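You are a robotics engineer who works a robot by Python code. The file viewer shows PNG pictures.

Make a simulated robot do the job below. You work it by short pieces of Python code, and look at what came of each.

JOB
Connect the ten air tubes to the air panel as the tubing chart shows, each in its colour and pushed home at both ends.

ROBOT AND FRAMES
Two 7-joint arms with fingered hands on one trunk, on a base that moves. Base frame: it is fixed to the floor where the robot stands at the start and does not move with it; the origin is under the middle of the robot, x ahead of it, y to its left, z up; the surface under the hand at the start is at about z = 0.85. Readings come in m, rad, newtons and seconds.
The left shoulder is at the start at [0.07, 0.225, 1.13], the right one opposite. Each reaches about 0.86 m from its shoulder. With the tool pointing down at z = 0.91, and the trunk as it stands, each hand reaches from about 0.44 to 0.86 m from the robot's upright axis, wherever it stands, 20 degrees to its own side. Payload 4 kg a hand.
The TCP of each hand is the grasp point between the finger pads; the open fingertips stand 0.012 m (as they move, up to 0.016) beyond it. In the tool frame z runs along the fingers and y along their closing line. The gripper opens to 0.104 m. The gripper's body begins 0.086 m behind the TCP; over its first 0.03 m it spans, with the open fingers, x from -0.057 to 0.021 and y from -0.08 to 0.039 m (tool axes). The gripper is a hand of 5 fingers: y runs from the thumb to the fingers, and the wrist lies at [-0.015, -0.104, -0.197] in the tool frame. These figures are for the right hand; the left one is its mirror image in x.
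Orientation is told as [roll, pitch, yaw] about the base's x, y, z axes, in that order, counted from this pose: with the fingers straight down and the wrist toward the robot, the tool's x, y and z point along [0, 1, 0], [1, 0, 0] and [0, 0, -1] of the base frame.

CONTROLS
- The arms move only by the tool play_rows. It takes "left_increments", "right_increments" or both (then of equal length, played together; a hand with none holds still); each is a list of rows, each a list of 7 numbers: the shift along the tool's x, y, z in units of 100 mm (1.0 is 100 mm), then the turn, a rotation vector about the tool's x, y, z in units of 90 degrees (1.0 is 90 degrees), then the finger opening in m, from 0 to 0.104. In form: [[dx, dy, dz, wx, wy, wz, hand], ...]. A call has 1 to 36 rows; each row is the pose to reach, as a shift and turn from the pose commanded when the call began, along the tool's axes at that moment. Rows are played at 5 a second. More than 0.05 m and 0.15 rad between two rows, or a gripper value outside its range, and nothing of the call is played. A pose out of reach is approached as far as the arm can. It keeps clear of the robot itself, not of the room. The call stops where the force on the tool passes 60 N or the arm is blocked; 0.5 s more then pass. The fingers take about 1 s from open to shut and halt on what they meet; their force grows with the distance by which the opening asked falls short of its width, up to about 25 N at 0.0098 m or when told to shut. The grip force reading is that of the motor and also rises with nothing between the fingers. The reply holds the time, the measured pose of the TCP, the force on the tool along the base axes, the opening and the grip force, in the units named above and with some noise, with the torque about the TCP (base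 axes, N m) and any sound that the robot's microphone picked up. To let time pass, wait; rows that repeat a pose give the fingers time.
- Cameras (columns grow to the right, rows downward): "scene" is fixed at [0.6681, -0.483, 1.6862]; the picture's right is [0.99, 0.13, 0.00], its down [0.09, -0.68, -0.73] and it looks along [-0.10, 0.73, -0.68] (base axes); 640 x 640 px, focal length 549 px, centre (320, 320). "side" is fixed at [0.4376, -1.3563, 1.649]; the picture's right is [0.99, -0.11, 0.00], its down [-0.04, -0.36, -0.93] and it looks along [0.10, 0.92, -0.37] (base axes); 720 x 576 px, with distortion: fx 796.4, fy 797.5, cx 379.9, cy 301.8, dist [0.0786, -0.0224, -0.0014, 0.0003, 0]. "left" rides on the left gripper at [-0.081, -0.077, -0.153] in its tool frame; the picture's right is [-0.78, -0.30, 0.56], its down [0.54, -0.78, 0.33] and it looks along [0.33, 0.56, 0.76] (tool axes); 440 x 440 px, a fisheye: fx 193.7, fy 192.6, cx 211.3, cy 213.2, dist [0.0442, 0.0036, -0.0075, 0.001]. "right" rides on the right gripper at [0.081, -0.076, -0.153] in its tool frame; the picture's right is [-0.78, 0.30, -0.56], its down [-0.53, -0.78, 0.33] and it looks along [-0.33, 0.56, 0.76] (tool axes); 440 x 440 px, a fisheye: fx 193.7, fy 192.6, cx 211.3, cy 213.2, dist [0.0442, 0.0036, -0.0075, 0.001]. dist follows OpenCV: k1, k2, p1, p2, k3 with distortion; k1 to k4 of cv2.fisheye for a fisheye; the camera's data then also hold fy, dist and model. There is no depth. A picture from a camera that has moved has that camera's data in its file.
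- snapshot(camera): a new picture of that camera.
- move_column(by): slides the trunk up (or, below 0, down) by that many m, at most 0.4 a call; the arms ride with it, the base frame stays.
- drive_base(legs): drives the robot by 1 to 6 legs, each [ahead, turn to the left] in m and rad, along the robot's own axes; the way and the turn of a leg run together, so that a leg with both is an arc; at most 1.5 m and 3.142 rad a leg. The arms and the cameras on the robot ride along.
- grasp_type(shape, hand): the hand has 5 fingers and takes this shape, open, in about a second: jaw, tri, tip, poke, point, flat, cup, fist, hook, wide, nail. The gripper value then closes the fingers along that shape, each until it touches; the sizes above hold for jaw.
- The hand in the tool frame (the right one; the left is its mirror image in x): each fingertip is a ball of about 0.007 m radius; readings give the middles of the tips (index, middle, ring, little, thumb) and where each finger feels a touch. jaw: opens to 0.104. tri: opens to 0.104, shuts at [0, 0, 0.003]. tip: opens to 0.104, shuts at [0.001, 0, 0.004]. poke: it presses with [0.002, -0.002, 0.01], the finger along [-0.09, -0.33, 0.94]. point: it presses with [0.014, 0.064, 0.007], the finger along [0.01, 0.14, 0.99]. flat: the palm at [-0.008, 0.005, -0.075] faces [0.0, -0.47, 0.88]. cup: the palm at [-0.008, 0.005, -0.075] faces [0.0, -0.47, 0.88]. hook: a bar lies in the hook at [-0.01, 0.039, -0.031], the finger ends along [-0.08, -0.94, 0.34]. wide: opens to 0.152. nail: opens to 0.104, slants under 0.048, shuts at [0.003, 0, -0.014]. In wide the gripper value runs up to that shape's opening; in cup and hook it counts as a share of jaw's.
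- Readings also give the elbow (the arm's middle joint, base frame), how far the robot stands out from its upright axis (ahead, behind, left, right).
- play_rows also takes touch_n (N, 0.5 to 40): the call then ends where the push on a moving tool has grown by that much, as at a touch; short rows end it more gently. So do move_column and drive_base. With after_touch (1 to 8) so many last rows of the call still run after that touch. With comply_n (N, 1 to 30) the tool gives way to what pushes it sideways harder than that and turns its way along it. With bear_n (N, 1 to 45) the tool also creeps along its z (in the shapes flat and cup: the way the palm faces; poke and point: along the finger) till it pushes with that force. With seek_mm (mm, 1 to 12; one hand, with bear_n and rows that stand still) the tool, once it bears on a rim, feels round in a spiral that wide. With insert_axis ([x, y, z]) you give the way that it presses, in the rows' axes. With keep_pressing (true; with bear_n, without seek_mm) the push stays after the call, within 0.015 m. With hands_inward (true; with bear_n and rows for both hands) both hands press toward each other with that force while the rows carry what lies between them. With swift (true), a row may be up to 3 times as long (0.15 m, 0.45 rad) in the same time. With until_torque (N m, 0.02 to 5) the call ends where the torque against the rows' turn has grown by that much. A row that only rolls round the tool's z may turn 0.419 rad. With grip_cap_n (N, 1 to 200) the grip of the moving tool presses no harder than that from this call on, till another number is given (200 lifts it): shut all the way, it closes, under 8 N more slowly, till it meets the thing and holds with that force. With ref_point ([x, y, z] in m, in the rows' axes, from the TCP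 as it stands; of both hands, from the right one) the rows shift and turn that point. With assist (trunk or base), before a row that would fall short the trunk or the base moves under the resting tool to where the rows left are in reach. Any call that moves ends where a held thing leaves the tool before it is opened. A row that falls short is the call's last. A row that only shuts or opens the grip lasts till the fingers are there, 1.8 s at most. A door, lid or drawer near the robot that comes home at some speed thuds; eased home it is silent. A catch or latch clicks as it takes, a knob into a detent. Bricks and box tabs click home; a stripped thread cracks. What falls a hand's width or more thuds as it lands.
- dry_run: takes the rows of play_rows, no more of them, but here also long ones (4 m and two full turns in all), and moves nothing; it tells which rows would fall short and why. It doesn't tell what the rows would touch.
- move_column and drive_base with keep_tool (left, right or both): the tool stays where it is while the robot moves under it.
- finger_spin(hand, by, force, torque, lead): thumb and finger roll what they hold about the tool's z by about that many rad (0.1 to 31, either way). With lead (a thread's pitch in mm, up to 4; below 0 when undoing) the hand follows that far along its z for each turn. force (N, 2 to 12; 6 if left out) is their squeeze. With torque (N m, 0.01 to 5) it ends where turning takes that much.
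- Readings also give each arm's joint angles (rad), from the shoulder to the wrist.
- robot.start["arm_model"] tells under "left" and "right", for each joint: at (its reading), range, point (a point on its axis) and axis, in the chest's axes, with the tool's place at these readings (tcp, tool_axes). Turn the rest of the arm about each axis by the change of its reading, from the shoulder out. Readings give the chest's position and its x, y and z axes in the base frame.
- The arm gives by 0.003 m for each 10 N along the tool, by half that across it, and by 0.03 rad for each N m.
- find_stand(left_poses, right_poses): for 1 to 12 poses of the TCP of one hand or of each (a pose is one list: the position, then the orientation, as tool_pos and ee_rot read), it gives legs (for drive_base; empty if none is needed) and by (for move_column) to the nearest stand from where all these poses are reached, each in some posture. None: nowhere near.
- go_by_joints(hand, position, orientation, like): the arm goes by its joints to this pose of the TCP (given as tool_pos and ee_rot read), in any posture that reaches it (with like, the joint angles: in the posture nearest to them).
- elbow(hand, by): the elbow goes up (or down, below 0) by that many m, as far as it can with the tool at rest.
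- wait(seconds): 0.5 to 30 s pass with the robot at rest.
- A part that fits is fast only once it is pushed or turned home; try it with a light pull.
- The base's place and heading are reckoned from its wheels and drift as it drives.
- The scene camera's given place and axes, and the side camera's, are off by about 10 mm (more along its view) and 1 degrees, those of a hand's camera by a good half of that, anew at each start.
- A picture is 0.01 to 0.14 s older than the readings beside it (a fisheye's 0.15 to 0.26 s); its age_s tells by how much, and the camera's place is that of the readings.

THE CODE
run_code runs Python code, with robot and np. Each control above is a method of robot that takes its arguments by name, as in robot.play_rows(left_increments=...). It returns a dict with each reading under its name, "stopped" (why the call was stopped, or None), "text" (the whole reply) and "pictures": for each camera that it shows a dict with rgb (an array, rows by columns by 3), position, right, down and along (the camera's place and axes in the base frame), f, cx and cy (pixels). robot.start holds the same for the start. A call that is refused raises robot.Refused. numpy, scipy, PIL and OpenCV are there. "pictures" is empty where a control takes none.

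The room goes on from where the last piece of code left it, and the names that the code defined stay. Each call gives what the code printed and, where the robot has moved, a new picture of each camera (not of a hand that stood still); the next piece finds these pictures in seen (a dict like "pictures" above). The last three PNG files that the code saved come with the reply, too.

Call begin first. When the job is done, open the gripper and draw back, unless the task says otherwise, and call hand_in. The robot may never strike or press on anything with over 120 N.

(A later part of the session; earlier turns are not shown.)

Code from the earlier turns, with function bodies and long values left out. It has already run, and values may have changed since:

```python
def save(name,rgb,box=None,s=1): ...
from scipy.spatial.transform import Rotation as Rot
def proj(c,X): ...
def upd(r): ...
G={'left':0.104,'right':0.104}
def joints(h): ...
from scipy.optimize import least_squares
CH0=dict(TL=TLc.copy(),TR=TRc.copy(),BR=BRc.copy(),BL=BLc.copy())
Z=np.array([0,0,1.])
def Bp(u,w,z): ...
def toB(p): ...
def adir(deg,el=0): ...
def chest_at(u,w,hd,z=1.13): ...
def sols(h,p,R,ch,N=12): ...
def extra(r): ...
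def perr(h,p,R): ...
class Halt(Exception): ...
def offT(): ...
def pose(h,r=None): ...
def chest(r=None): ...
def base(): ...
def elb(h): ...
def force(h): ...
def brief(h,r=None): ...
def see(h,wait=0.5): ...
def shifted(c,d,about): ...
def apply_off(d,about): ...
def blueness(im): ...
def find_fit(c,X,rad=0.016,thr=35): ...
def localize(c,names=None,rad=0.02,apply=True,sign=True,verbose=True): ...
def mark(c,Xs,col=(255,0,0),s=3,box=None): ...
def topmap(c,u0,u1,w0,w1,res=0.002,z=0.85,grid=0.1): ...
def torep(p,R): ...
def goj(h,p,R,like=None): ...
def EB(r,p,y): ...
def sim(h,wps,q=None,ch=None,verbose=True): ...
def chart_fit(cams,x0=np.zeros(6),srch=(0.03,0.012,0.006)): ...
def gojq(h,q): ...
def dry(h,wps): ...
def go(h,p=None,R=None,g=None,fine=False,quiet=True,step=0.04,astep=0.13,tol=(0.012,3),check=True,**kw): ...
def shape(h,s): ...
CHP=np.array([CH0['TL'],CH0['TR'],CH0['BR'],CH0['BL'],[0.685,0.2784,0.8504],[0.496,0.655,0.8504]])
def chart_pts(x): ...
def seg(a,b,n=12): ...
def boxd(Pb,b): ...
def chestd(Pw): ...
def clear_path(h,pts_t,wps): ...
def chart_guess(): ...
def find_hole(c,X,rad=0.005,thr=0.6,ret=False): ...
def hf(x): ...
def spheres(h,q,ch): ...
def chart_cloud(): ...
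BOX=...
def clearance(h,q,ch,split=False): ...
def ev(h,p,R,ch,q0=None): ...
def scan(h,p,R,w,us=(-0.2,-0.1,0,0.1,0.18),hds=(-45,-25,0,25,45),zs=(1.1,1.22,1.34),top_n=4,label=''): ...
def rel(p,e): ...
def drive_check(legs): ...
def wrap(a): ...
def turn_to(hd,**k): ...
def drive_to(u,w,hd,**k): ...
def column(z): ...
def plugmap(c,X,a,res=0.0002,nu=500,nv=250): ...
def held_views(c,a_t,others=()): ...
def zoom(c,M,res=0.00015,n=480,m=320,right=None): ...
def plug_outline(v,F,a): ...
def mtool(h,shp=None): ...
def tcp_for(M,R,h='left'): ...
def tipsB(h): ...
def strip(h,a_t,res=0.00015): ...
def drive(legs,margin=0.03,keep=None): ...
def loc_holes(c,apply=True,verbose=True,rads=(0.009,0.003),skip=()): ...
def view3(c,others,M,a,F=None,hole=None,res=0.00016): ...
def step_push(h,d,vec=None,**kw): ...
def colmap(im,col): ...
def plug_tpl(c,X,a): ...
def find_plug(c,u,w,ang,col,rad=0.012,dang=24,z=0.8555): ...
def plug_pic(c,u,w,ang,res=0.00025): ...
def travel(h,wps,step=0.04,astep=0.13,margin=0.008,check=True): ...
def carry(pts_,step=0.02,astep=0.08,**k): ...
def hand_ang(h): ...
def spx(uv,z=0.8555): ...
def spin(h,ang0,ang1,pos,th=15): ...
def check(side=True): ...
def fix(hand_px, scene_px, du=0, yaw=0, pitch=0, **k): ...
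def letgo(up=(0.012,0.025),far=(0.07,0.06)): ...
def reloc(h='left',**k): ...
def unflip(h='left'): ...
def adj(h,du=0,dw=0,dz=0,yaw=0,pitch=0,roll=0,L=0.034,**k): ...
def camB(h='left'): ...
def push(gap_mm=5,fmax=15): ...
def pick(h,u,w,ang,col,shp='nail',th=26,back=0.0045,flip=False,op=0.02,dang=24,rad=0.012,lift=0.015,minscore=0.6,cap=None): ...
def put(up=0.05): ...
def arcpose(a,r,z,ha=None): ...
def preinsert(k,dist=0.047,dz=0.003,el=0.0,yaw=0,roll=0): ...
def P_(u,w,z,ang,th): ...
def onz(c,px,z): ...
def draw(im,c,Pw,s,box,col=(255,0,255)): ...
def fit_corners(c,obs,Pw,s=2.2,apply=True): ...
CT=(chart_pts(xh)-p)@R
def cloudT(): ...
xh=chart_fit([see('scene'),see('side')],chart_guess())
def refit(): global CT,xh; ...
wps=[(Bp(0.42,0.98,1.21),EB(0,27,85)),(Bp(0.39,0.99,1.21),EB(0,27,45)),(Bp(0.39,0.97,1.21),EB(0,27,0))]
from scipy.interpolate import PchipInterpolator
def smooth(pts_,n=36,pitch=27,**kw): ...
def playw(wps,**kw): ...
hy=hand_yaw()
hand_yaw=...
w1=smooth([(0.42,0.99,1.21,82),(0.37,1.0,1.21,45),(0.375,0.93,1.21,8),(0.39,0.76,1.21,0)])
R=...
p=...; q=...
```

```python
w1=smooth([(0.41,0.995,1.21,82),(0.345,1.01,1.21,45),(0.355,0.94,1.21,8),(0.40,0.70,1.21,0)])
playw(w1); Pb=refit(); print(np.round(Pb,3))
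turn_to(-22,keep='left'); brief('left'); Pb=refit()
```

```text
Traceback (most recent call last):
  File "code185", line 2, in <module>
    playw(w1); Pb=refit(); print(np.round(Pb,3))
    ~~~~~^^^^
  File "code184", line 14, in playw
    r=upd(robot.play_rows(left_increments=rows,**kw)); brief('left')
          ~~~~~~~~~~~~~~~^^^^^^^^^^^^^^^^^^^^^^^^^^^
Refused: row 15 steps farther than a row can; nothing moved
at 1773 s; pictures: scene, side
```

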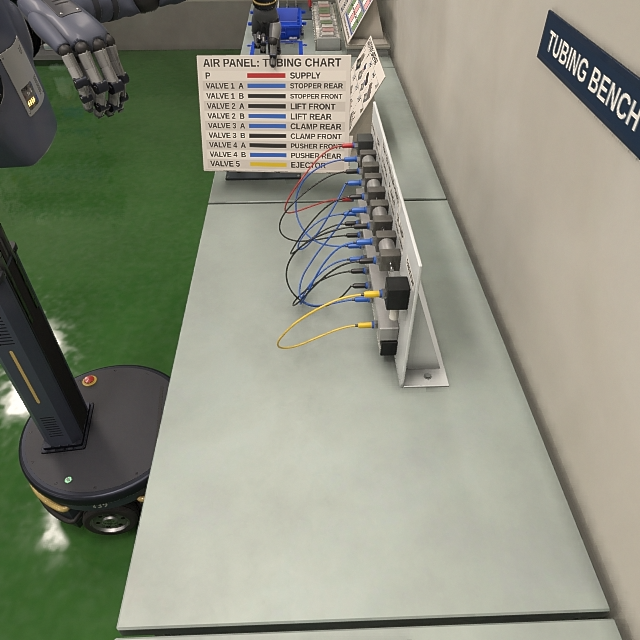

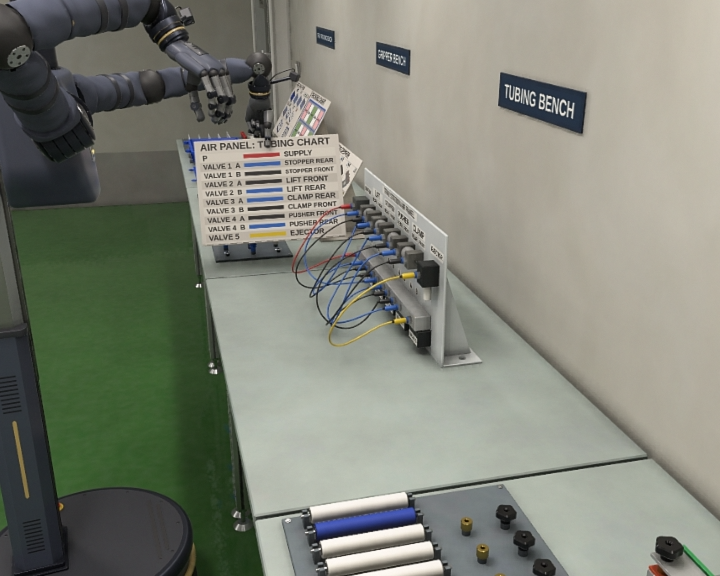

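```python
playw(smooth([(0.43,0.99,1.21,78),(0.35,1.01,1.21,50)],n=28)); Pb=refit()
playw(smooth([(0.345,0.98,1.21,25),(0.36,0.90,1.21,0)],n=30)); Pb=refit()
playw(smooth([(0.38,0.80,1.21,0),(0.40,0.68,1.21,0)],n=18)); Pb=refit()
turn_to(-22,keep='left'); brief('left'); Pb=refit(); print(np.round(Pb,3))
```

```text
l B [0.3476 1.0091 1.2083] F [-0.1  0.5 -3.4] gap 0.0 gf 25.4 elb [0.03 1.06 1.38] q [ 1.4  1.4 -1.2  1.8 -1.7  1.7 -2.1] left_touch: [[-0.0114, -0.0019, 0.0039], [0.0129, 0.0009, 0.0052], -, -, [0.0018, -0.0038, 0.0023]]
chart n 55 inl 53 shift B [-0.267   0.6454  0.1124] rot B deg [ 2.1 -8.8 25.4]
chart yaw 43.2 top mid in tool [-0.0015 -0.0087 -0.0159] bottom z [0.956 0.937 0.982 0.962]
l B [0.3626 0.8999 1.2101] F [ 0.4  0.7 -2.6] gap 0.0 gf 24.9 elb [0.09 1.06 1.37] q [ 1.4  1.3 -1.2  1.9 -1.6  1.6 -2.6] left_touch: [[-0.0101, -0.0008, 0.005], [0.0085, -0.0004, 0.0043], -, -, [-0.0027, -0.0039, 0.0022]]
Traceback (most recent call last):
  File "code186", line 2, in <module>
    playw(smooth([(0.345,0.98,1.21,25),(0.36,0.90,1.21,0)],n=30)); Pb=refit()
                                                                      ~~~~~^^
  File "code183", line 3, in refit
    xh=chart_fit([see('scene'),see('side')],chart_guess()); p,R=pose('left'); Pw=chart_pts(xh); CT=(Pw-p)@R
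  File "code22", line 34, in chart_fit
    s=least_squares(f,x,loss='cauchy',f_scale=3,x_scale=0.01); x=s.x
  File "code22", line 33, in <lambda>
    f=lambda x:np.r_[np.concatenate([proj(c,Rot.from_rotvec(x[3:]).apply(X-ctr)+ctr+x[:3])-uv for c,X,uv in ob])/0.3]
                     ~~~~~~~~~~~~~~^^^^^^^^^^^^^^^^^^^^^^^^^^^^^^^^^^^^^^^^^^^^^^^^^^^^^^^^^^^^^^^^^^^^^^^^^^^^^
ValueError: need at least one array to concatenate
at 1785 s; pictures: scene, left, side
```

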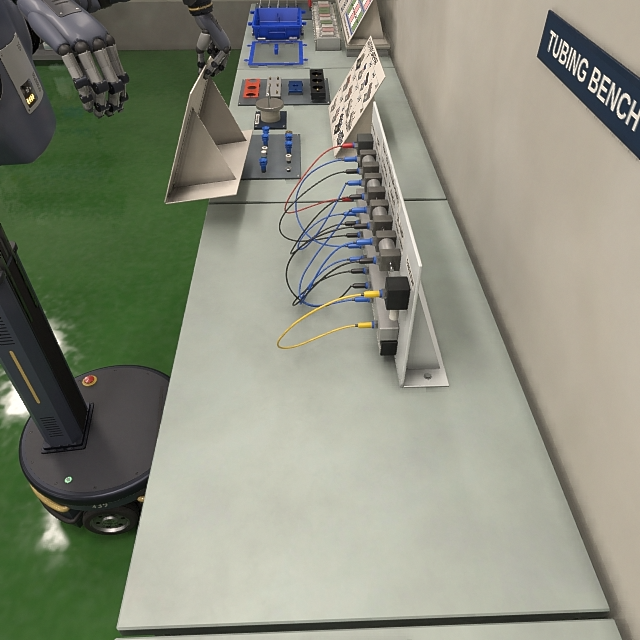

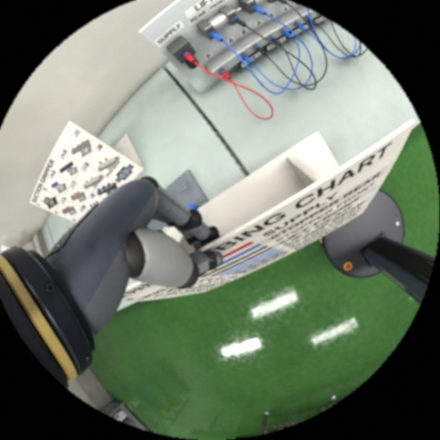

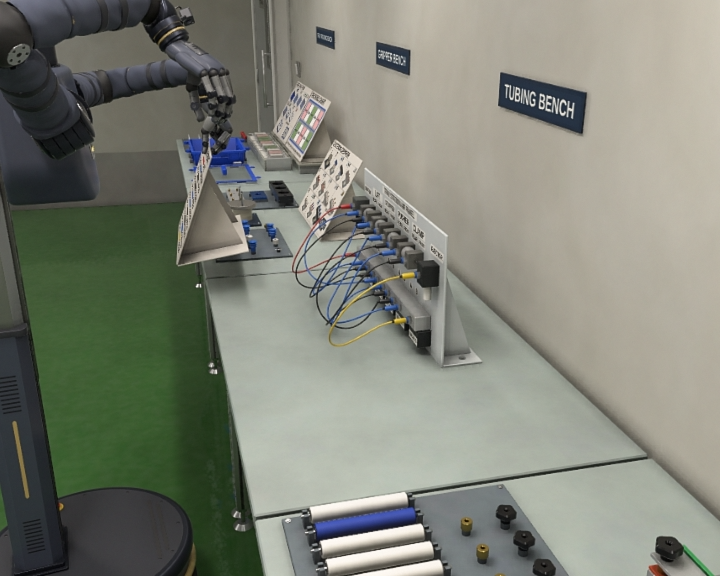

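```python
playw(smooth([(0.385,0.80,1.21,0),(0.41,0.68,1.21,0)],n=18))
turn_to(-22,keep='left'); brief('left')
playw(smooth([(0.425,0.52,1.20,2),(0.44,0.35,1.175,3)],n=24)); print(clearance('left',joints('left'),chest()),np.round(toB(pose('right')[0]),2))
cs=see('scene'); sd=see('side'); Pw=chart_pts(chart_guess())
save('a.png',draw(cs['rgb'],cs,Pw,3,(130,110,450,420))); save('b.png',draw(sd['rgb'],sd,Pw,3.3,(180,150,480,400)))
```

```text
l B [0.4076 0.6806 1.2119] F [ 0.2  0.1 -3.5] gap 0.0 gf 25.3 elb [0.25 0.96 1.36] q [ 1.5  0.7 -1.3  1.9 -1.7  1.7 -2.1] left_touch: [[-0.0093, 0.0005, 0.0049], [0.0066, -0.0006, 0.0037], -, -, [-0.0027, -0.0028, 0.0027]]
base [ -0.038   0.505 -21.582] 
l B [0.407  0.683  1.2126] F [ 0.5 -0.3 -3.6] gap 0.0 gf 25.5 elb [0.27 0.98 1.39] q [ 1.3  1.5 -1.1  2.3 -1.6  1.7 -2. ] left_touch: [[-0.011, -0.0005, 0.0048], [0.0072, -0.0007, 0.0037], -, -, [-0.0029, -0.0039, 0.002]]
l B [0.4396 0.3494 1.1764] F [-0.1  0.2 -1.8] gap 0.0 gf 25.2 elb [0.44 0.67 1.35] q [ 1.4  0.4 -1.4  1.7 -1.9  1.7 -1.5] left_touch: [[-0.011, 0.0004, 0.0047], [0.0066, 0.0001, 0.0037], -, -, [-0.0029, -0.0033, 0.0019]]
(0.116, 'loops', 0.18, 'loops', 7) [0.14 0.04 1.41]
at 1799 s; pictures: scene, right, left, side, a.png, b.png
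```

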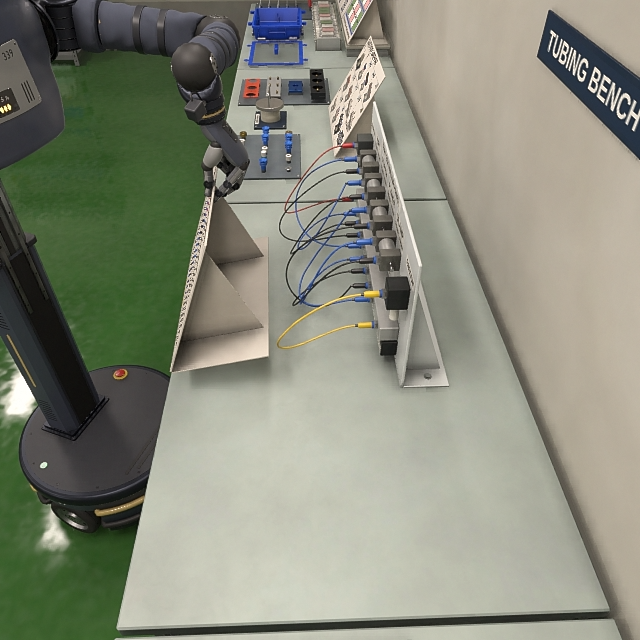

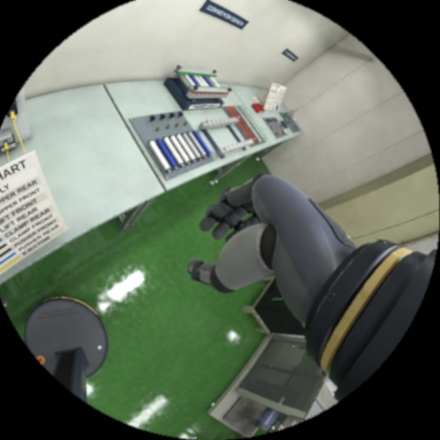

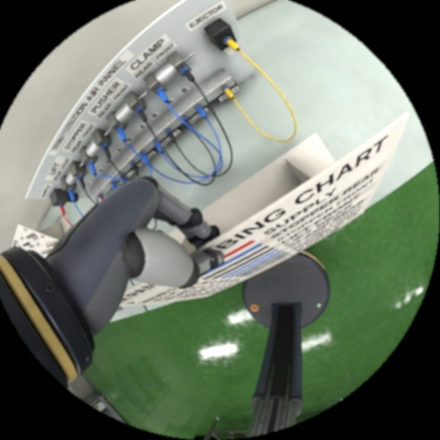

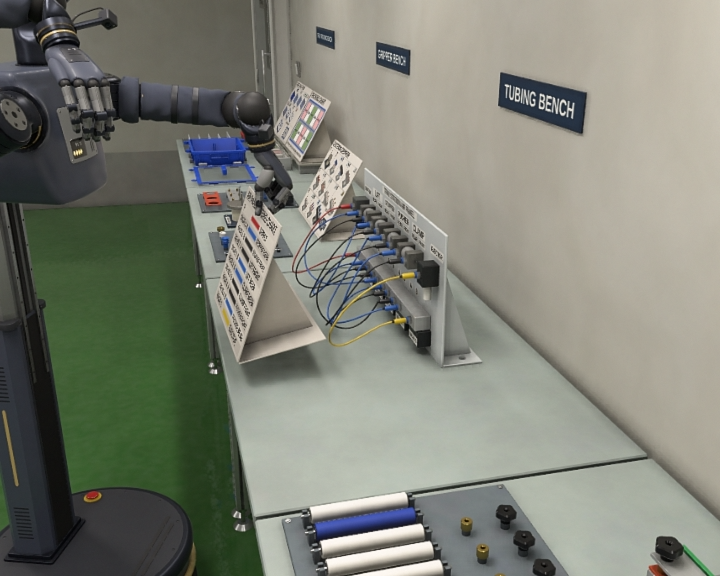

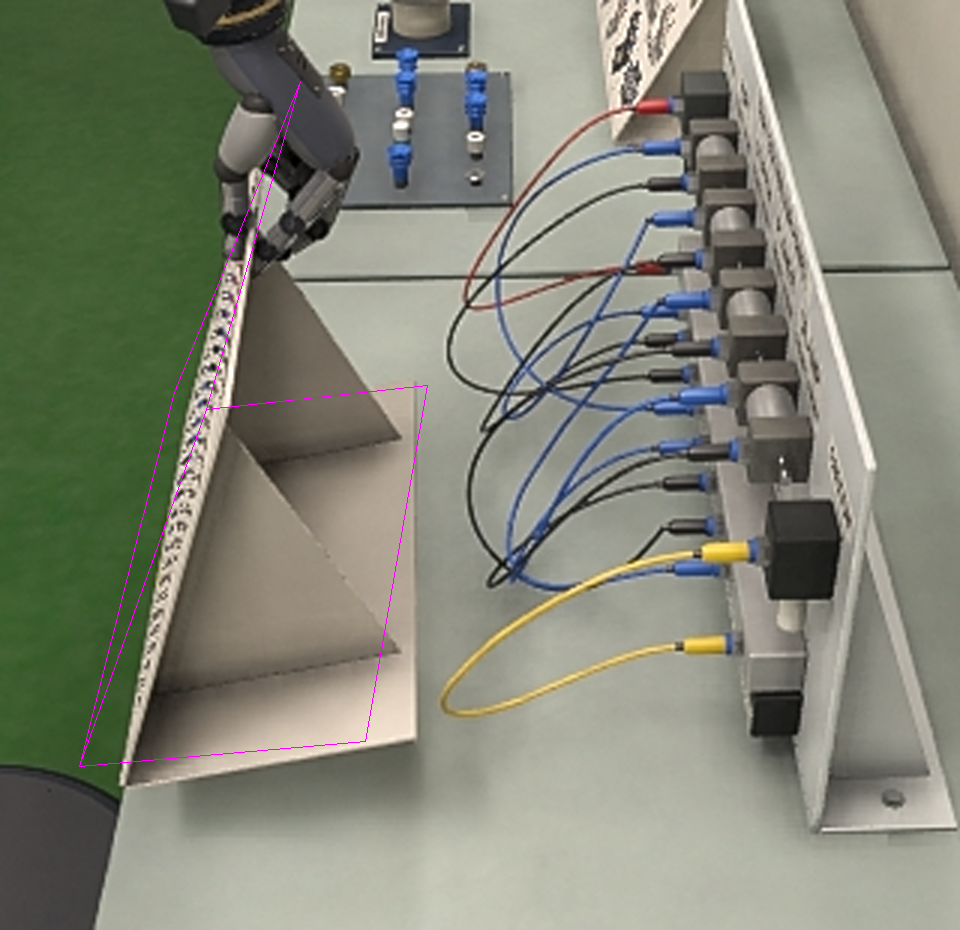

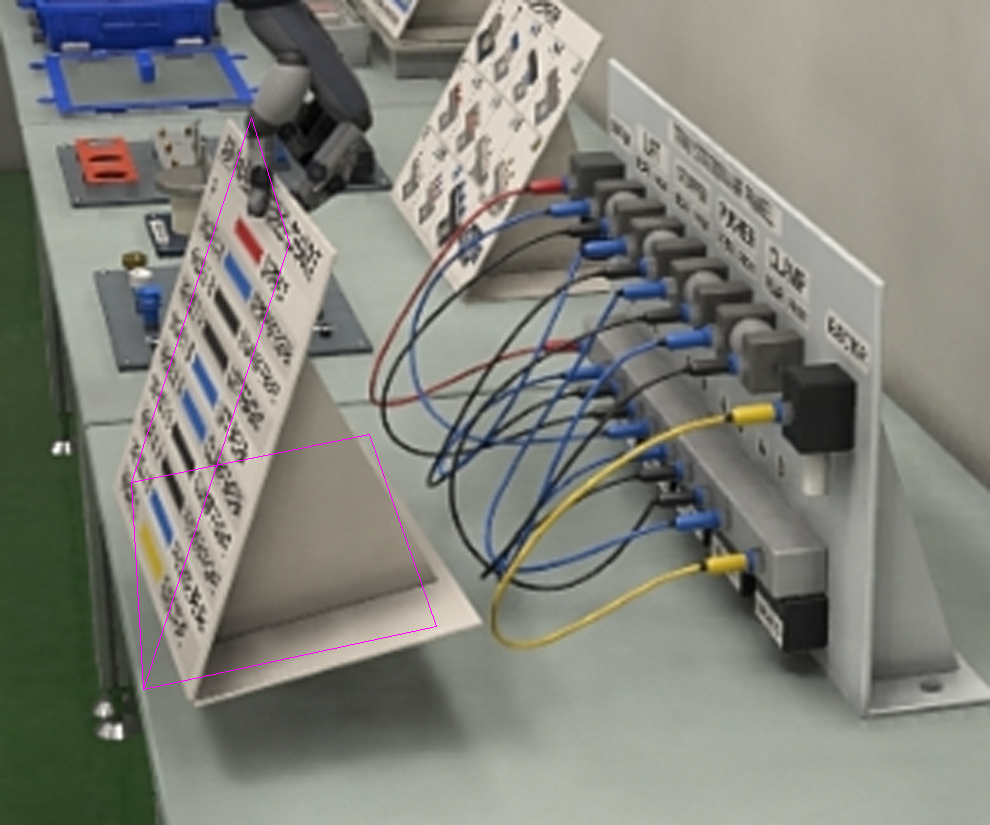

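```python
def fit6(items,x0):
    f=lambda x:np.concatenate([(proj(c,chart_pts(x)[list(ob)])-((np.array(list(ob.values()))+0.5)/s-0.5+off)).ravel() for c,ob,s,off in items])
    r=least_squares(f,x0,x_scale=0.01); print('res',np.round(np.abs(r.fun).max(),1)); return r.x
xh=fit6([(cs,{0:(258,170),1:(232,412),2:(124,786),4:(417,739),5:(416,382)},3,[130,110]),(sd,{0:(231,120),1:(336,250),2:(196,706),3:(118,495),4:(482,623)},3.3,[180,150])],chart_guess())
Pb=toB(chart_pts(xh)); print(np.round(Pb,3)); print('yaw',wrap(np.degrees(np.arctan2(*(Pb[0]-Pb[1])[1::-1]))-90), 'tcp',toB(pose('left')[0]))
p,R=pose('left'); CT=(chart_pts(xh)-p)@R; print(np.round(CT[:2].mean(0),4))
```

```text
res 21.7
[[0.432 0.559 1.166]
 [0.451 0.136 1.197]
 [0.351 0.113 0.915]
 [0.329 0.533 0.885]
 [0.536 0.125 0.944]
 [0.514 0.545 0.914]]
yaw 2.620119614768271 tcp [0.4396 0.3494 1.1764]
[-0.002  -0.0005 -0.0056]
at 1799 s; pictures: none, as the robot has not moved
```

```python
xh=fit6([(cs,{2:(124,786),4:(417,739),5:(416,382)},3,[130,110]),(sd,{0:(231,120),1:(336,250),2:(196,706),4:(482,623)},3.3,[180,150])],xh)
Pb=toB(chart_pts(xh)); print(np.round(Pb,3)); print('yaw',wrap(np.degrees(np.arctan2(*(Pb[0]-Pb[1])[1::-1]))-90), 'tcp',toB(pose('left')[0]))
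CT=(chart_pts(xh)-p)@R; print(np.round(CT[:2].mean(0),4))
save('a.png',draw(cs['rgb'],cs,chart_pts(xh),3,(130,110,450,420))); save('b.png',draw(sd['rgb'],sd,chart_pts(xh),3.3,(180,150,480,400)))
```

```text
res 1.2
[[0.438 0.554 1.183]
 [0.451 0.13  1.201]
 [0.35  0.117 0.918]
 [0.335 0.538 0.902]
 [0.535 0.125 0.947]
 [0.52  0.546 0.931]]
yaw 1.6935130707986161 tcp [0.4396 0.3494 1.1764]
[-0.0076 -0.0029 -0.0161]
at 1799 s; pictures: a.png, b.png
```

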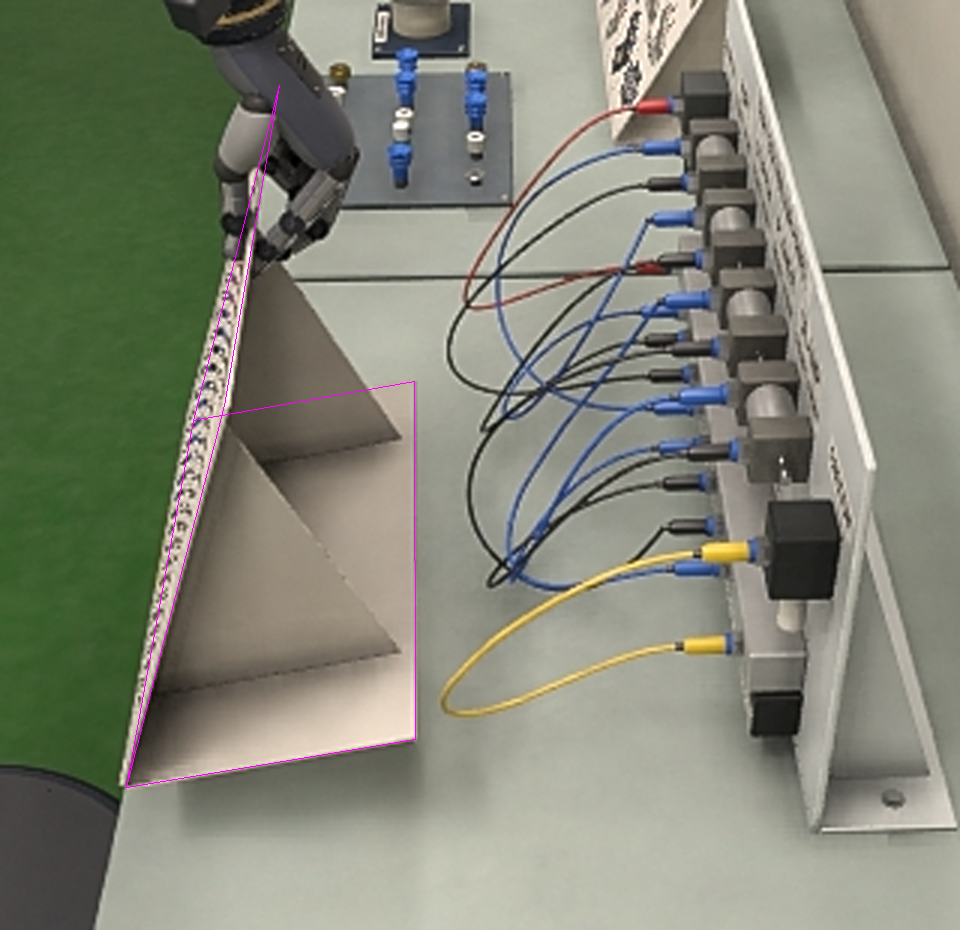

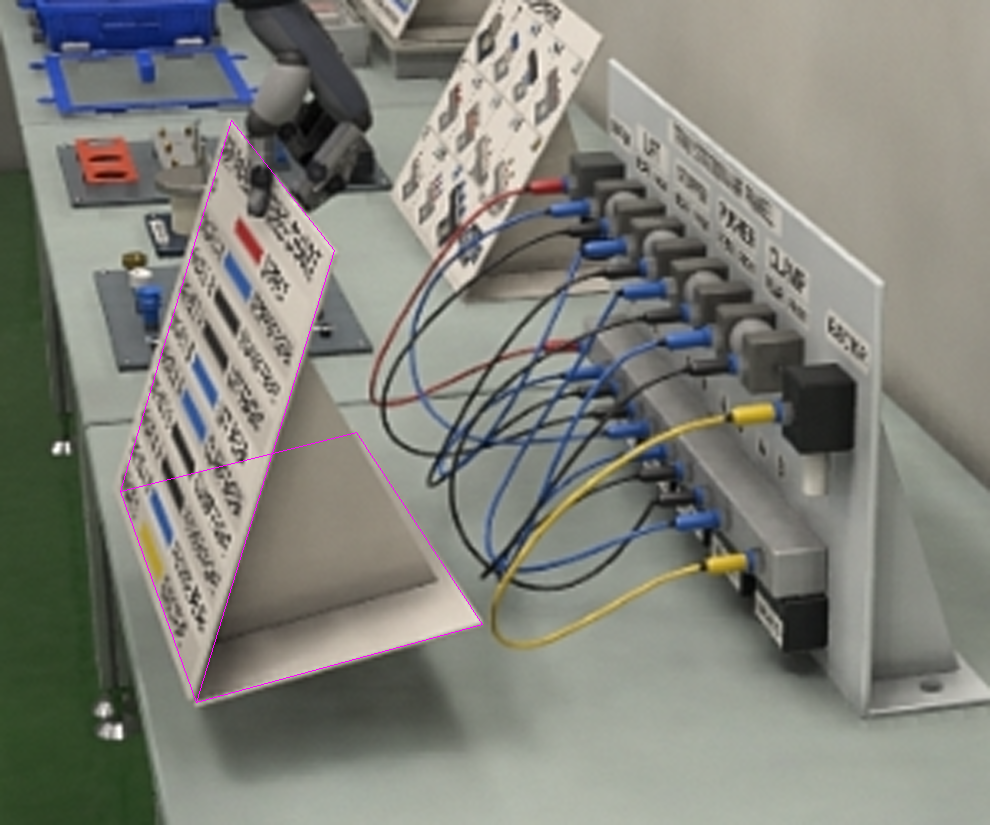

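```python
del BOX['loops']
playw(smooth([(0.444,0.375,1.15,3),(0.447,0.385,1.122,3)],n=16))
playw(smooth([(0.448,0.385,1.118,3),(0.449,0.385,1.114,3)],n=5)); upd(robot.wait(seconds=0.5)); brief('left')
playw(smooth([(0.465,0.385,1.108,3),(0.482,0.385,1.1015,3)],n=10)); upd(robot.wait(seconds=0.5)); brief('left')
cs=see('scene'); sd=see('side')
save('a.png',cs['rgb'],box=(130,130,450,440),s=3); save('b.png',sd['rgb'],box=(180,170,480,420),s=3.3)
```

```text
l B [0.4464 0.3865 1.1204] F [-0.1  0.1 -2.8] gap 0.0 gf 24.6 elb [0.43 0.71 1.33] q [ 1.3  0.5 -1.4  1.7 -1.9  1.7 -1.5] left_touch: [[-0.0109, 0.0006, 0.0046], [0.0058, -0.0007, 0.0039], -, -, [-0.0026, -0.0035, 0.0022]]
l B [0.4491 0.3835 1.1141] F [-0.2 -0.5 -2.3] gap 0.0 gf 25.4 elb [0.43 0.7  1.33] q [ 1.3  0.5 -1.4  1.7 -1.9  1.6 -1.5] left_touch: [[-0.0122, 0.0003, 0.004], [0.007, 0.0001, 0.004], -, -, [-0.003, -0.0027, 0.0018]]
l B [0.4492 0.3833 1.114 ] F [ 0.  -0.1 -2. ] gap 0.0 gf 25.1 elb [0.43 0.7  1.33] q [ 1.3  0.5 -1.4  1.7 -1.9  1.6 -1.5] left_touch: [[-0.0122, 0.0, 0.005], [0.0069, 0.0005, 0.0044], -, -, [-0.0029, -0.0033, 0.0025]]
l B [0.4822 0.3856 1.1006] F [-1.1  1.1 -2.5] gap 0.0 gf 25.1 elb [0.43 0.71 1.32] q [ 1.3  0.5 -1.4  1.6 -2.   1.6 -1.6] left_touch: [[-0.0118, 0.0003, 0.004], [0.0073, -0.0001, 0.0036], -, -, [-0.0026, -0.0031, 0.0027]]
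l B [0.4822 0.3854 1.1008] F [-0.2 -0.2 -2.3] gap 0.0 gf 25.1 elb [0.43 0.71 1.32] q [ 1.3  0.5 -1.4  1.6 -2.   1.6 -1.6] left_touch: [[-0.0116, 0.0002, 0.0033], [0.0074, -0.0002, 0.0035], -, -, [-0.0025, -0.0029, 0.0039]]
at 1807 s; pictures: scene, left, side, a.png, b.png
```

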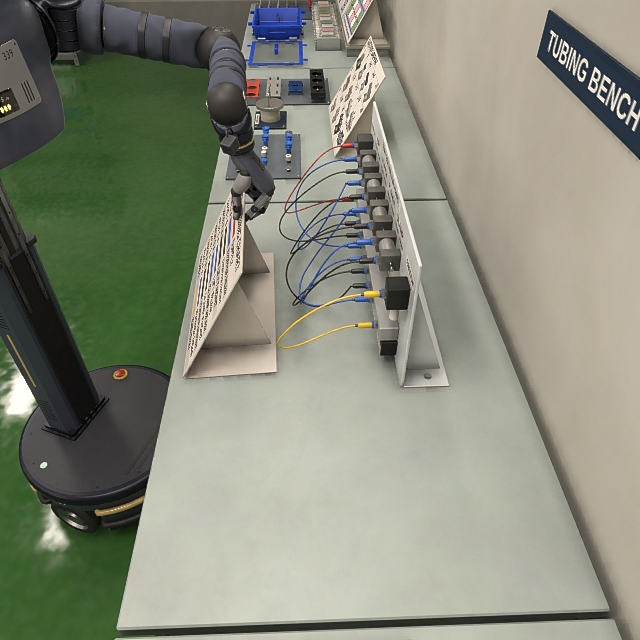

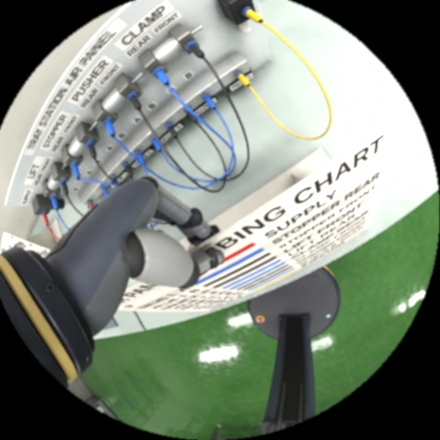

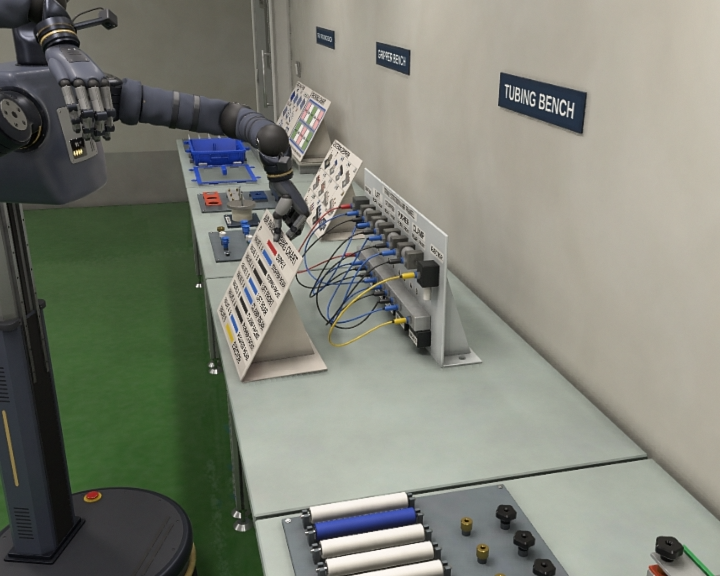

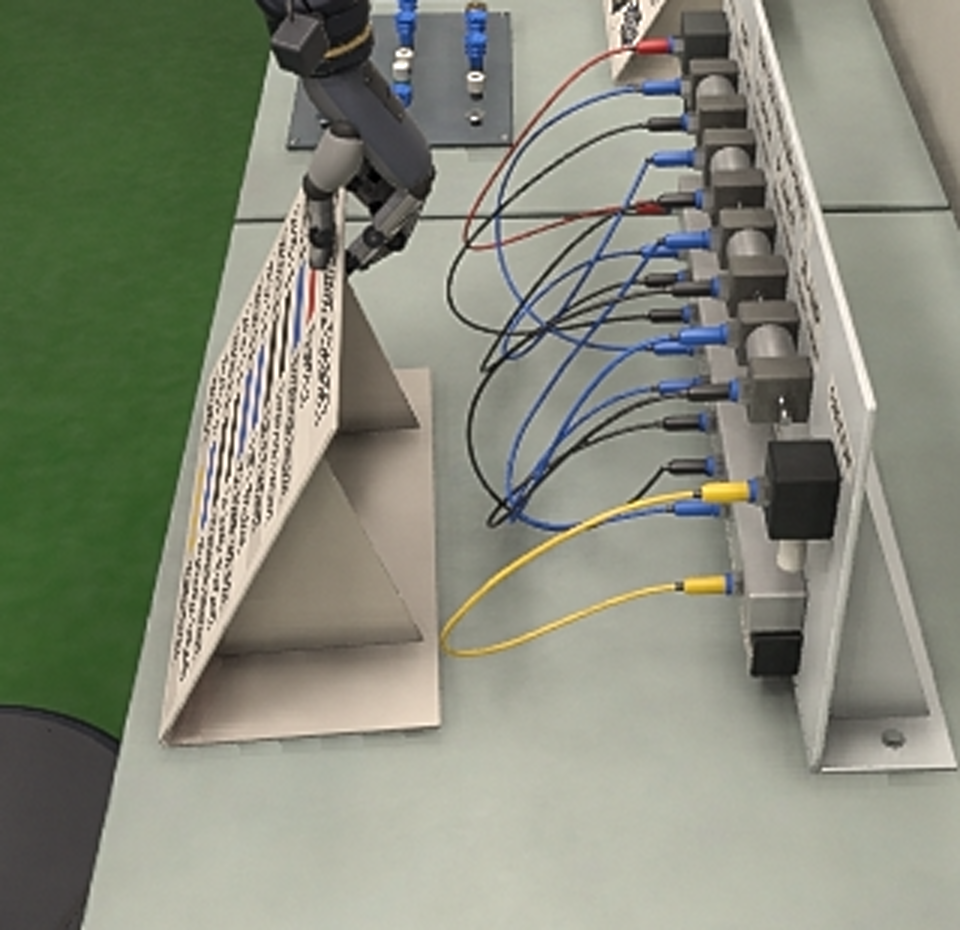

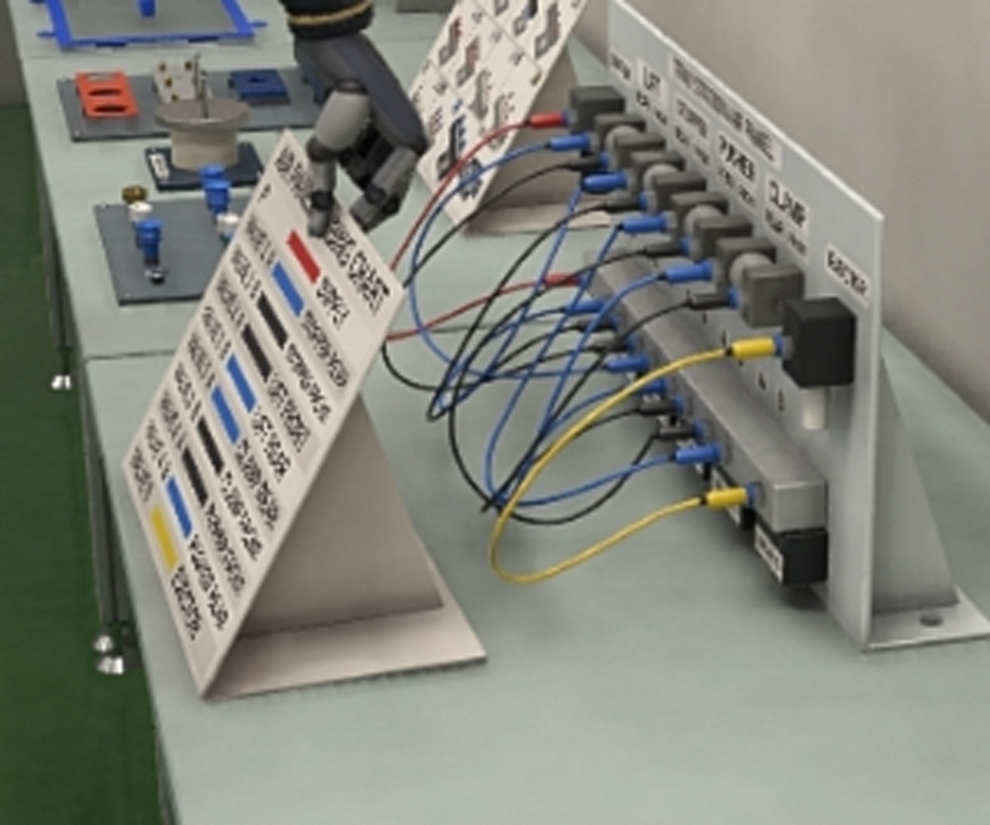

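```python
playw(smooth([(0.51,0.386,1.1015,8),(0.54,0.384,1.1015,14)],n=20)); upd(robot.wait(seconds=0.5)); brief('left')
p,R=pose('left'); yw=hand_yaw()
x0=np.r_[p+adir(yw)*0.007+Z*0.014-(CH0['TL']+CH0['TR'])/2,0,0,np.radians(yw-18)]
xh=chart_fit([see('scene'),see('side')],x0); print(np.round(toB(chart_pts(xh)),3))
cs=see('scene'); sd=see('side')
save('a.png',draw(cs['rgb'],cs,chart_pts(xh),3,(130,130,450,440))); save('b.png',sd['rgb'],box=(180,170,480,420),s=3.3)
```

```text
l B [0.5404 0.3848 1.1015] F [-0.3  1.  -1.4] gap 0.0 gf 25.5 elb [0.43 0.69 1.33] q [ 1.4  0.4 -1.4  1.4 -1.9  1.6 -1.6] left_touch: [[-0.0122, 0.0, 0.0052], [0.0077, -0.0005, 0.0036], -, -, [-0.003, -0.0032, 0.0025]]
l B [0.5403 0.3849 1.1015] F [-0.1 -0.2 -1.8] gap 0.0 gf 24.7 elb [0.43 0.69 1.33] q [ 1.4  0.4 -1.4  1.4 -1.9  1.6 -1.6] left_touch: [[-0.0122, 0.0007, 0.0058], [0.0067, -0.0002, 0.0038], -, -, [-0.0032, -0.0023, 0.0028]]
chart n 50 inl 50 shift B [-0.0691  0.0136  0.0047] rot B deg [ 0.5 -1.7 -6.3]
[[0.504 0.584 1.118]
 [0.589 0.168 1.12 ]
 [0.453 0.141 0.853]
 [0.366 0.554 0.853]
 [0.636 0.18  0.856]
 [0.549 0.592 0.856]]
at 1812 s; pictures: scene, left, side, a.png, b.png
```

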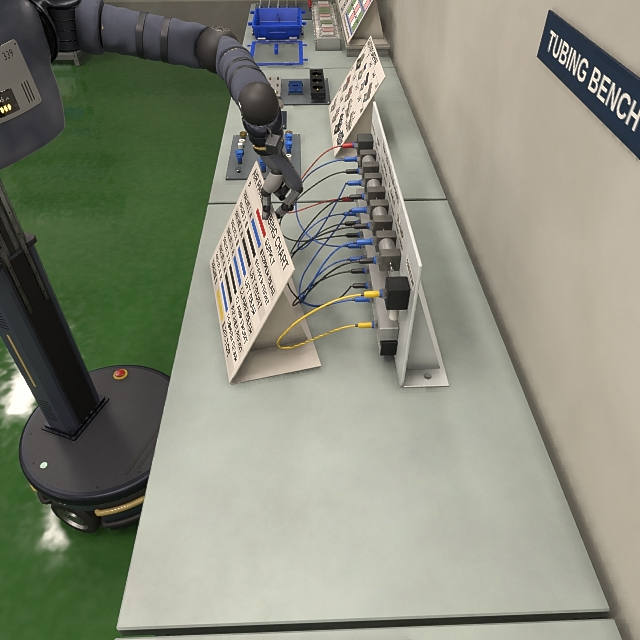

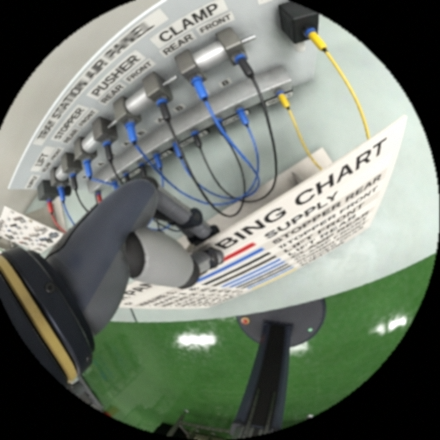

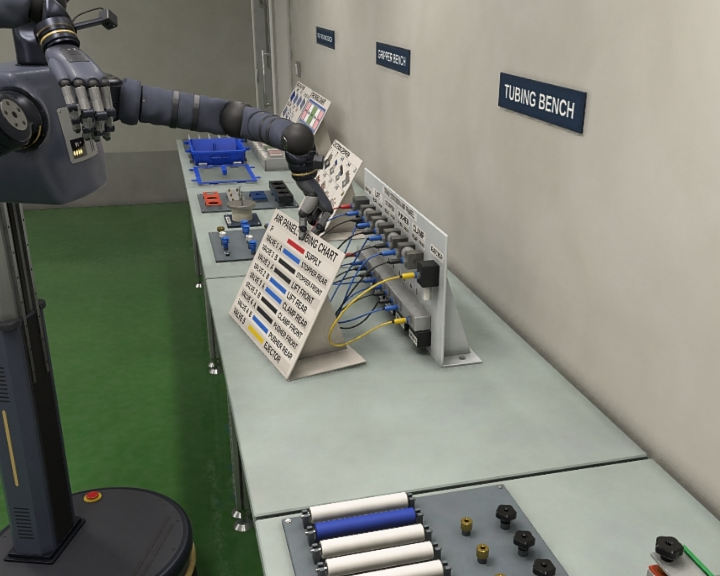

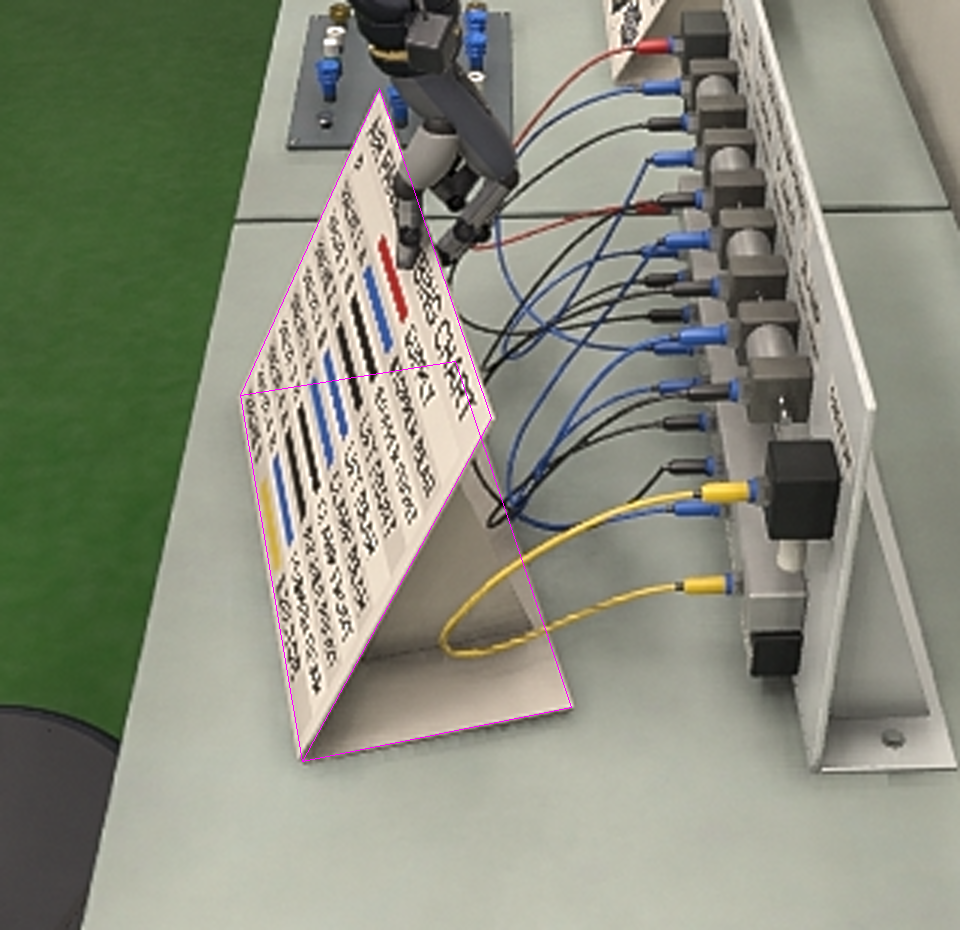

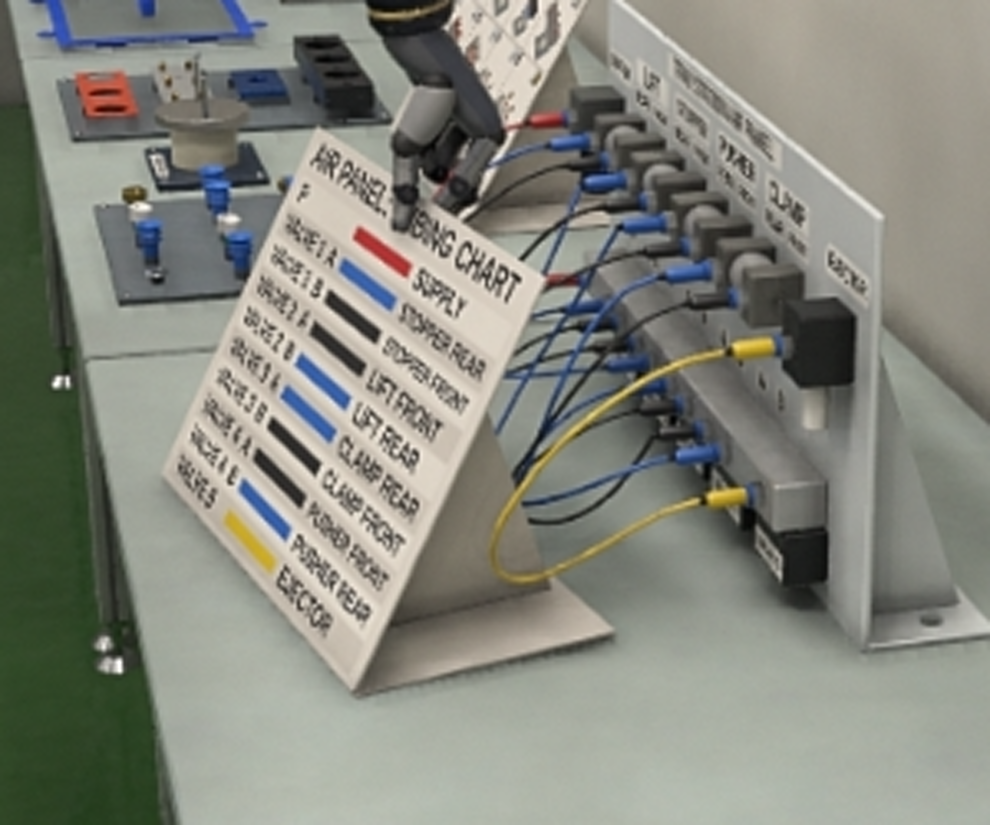

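```python
p=toB(pose('left')[0])
playw(smooth([(p[0]+0.025,p[1]-0.003,1.1015,17),(p[0]+0.048,p[1]-0.007,1.1015,19.5)],n=20)); upd(robot.wait(seconds=0.5))
xh=chart_fit([see('scene'),see('side')],np.r_[Bp(-0.021,0.007,0.004),0,0,-0.02]); print(np.round(toB(chart_pts(xh)),3)); print('corner moves',np.round(np.linalg.norm(chart_pts(xh)-CHP,axis=1),3))
p,R=pose('left')
go('left',p+adir(18)*0.004-Z*0.0045,R,step=0.0015); upd(robot.wait(seconds=1.0)); brief('left')
cs=see('scene'); sd=see('side')
save('a.png',draw(cs['rgb'],cs,CHP,3,(130,130,450,440))); save('b.png',sd['rgb'],box=(180,170,480,420),s=3.3)
```

```text
l B [0.5881 0.3784 1.102 ] F [-0.1 -0.5 -1.9] gap 0.0 gf 24.9 elb [0.43 0.66 1.33] q [ 1.4  0.4 -1.4  1.1 -1.9  1.6 -1.6] left_touch: [[-0.0098, -0.0006, 0.0048], [0.0074, 0.0015, 0.0039], -, -, [-0.0024, -0.0029, 0.0028]]
chart n 51 inl 50 shift B [-0.0213  0.0096  0.0045] rot B deg [ 0.5 -1.7 -0.2]
[[0.529 0.575 1.117]
 [0.659 0.17  1.12 ]
 [0.526 0.128 0.853]
 [0.395 0.529 0.853]
 [0.704 0.187 0.856]
 [0.574 0.587 0.856]]
corner moves [0.023 0.024 0.019 0.018 0.019 0.019]
l B [0.5924 0.3797 1.0974] F [-0.3  0.3 -1.3] gap 0.0 gf 25.3 elb [0.43 0.66 1.33] q [ 1.4  0.4 -1.4  1.1 -1.9  1.5 -1.7] left_touch: [[-0.0111, 0.0001, 0.0038], [0.007, -0.0001, 0.0029], -, -, [-0.0028, -0.0031, 0.0032]]
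at 1819 s; pictures: scene, left, side, a.png, b.png
```

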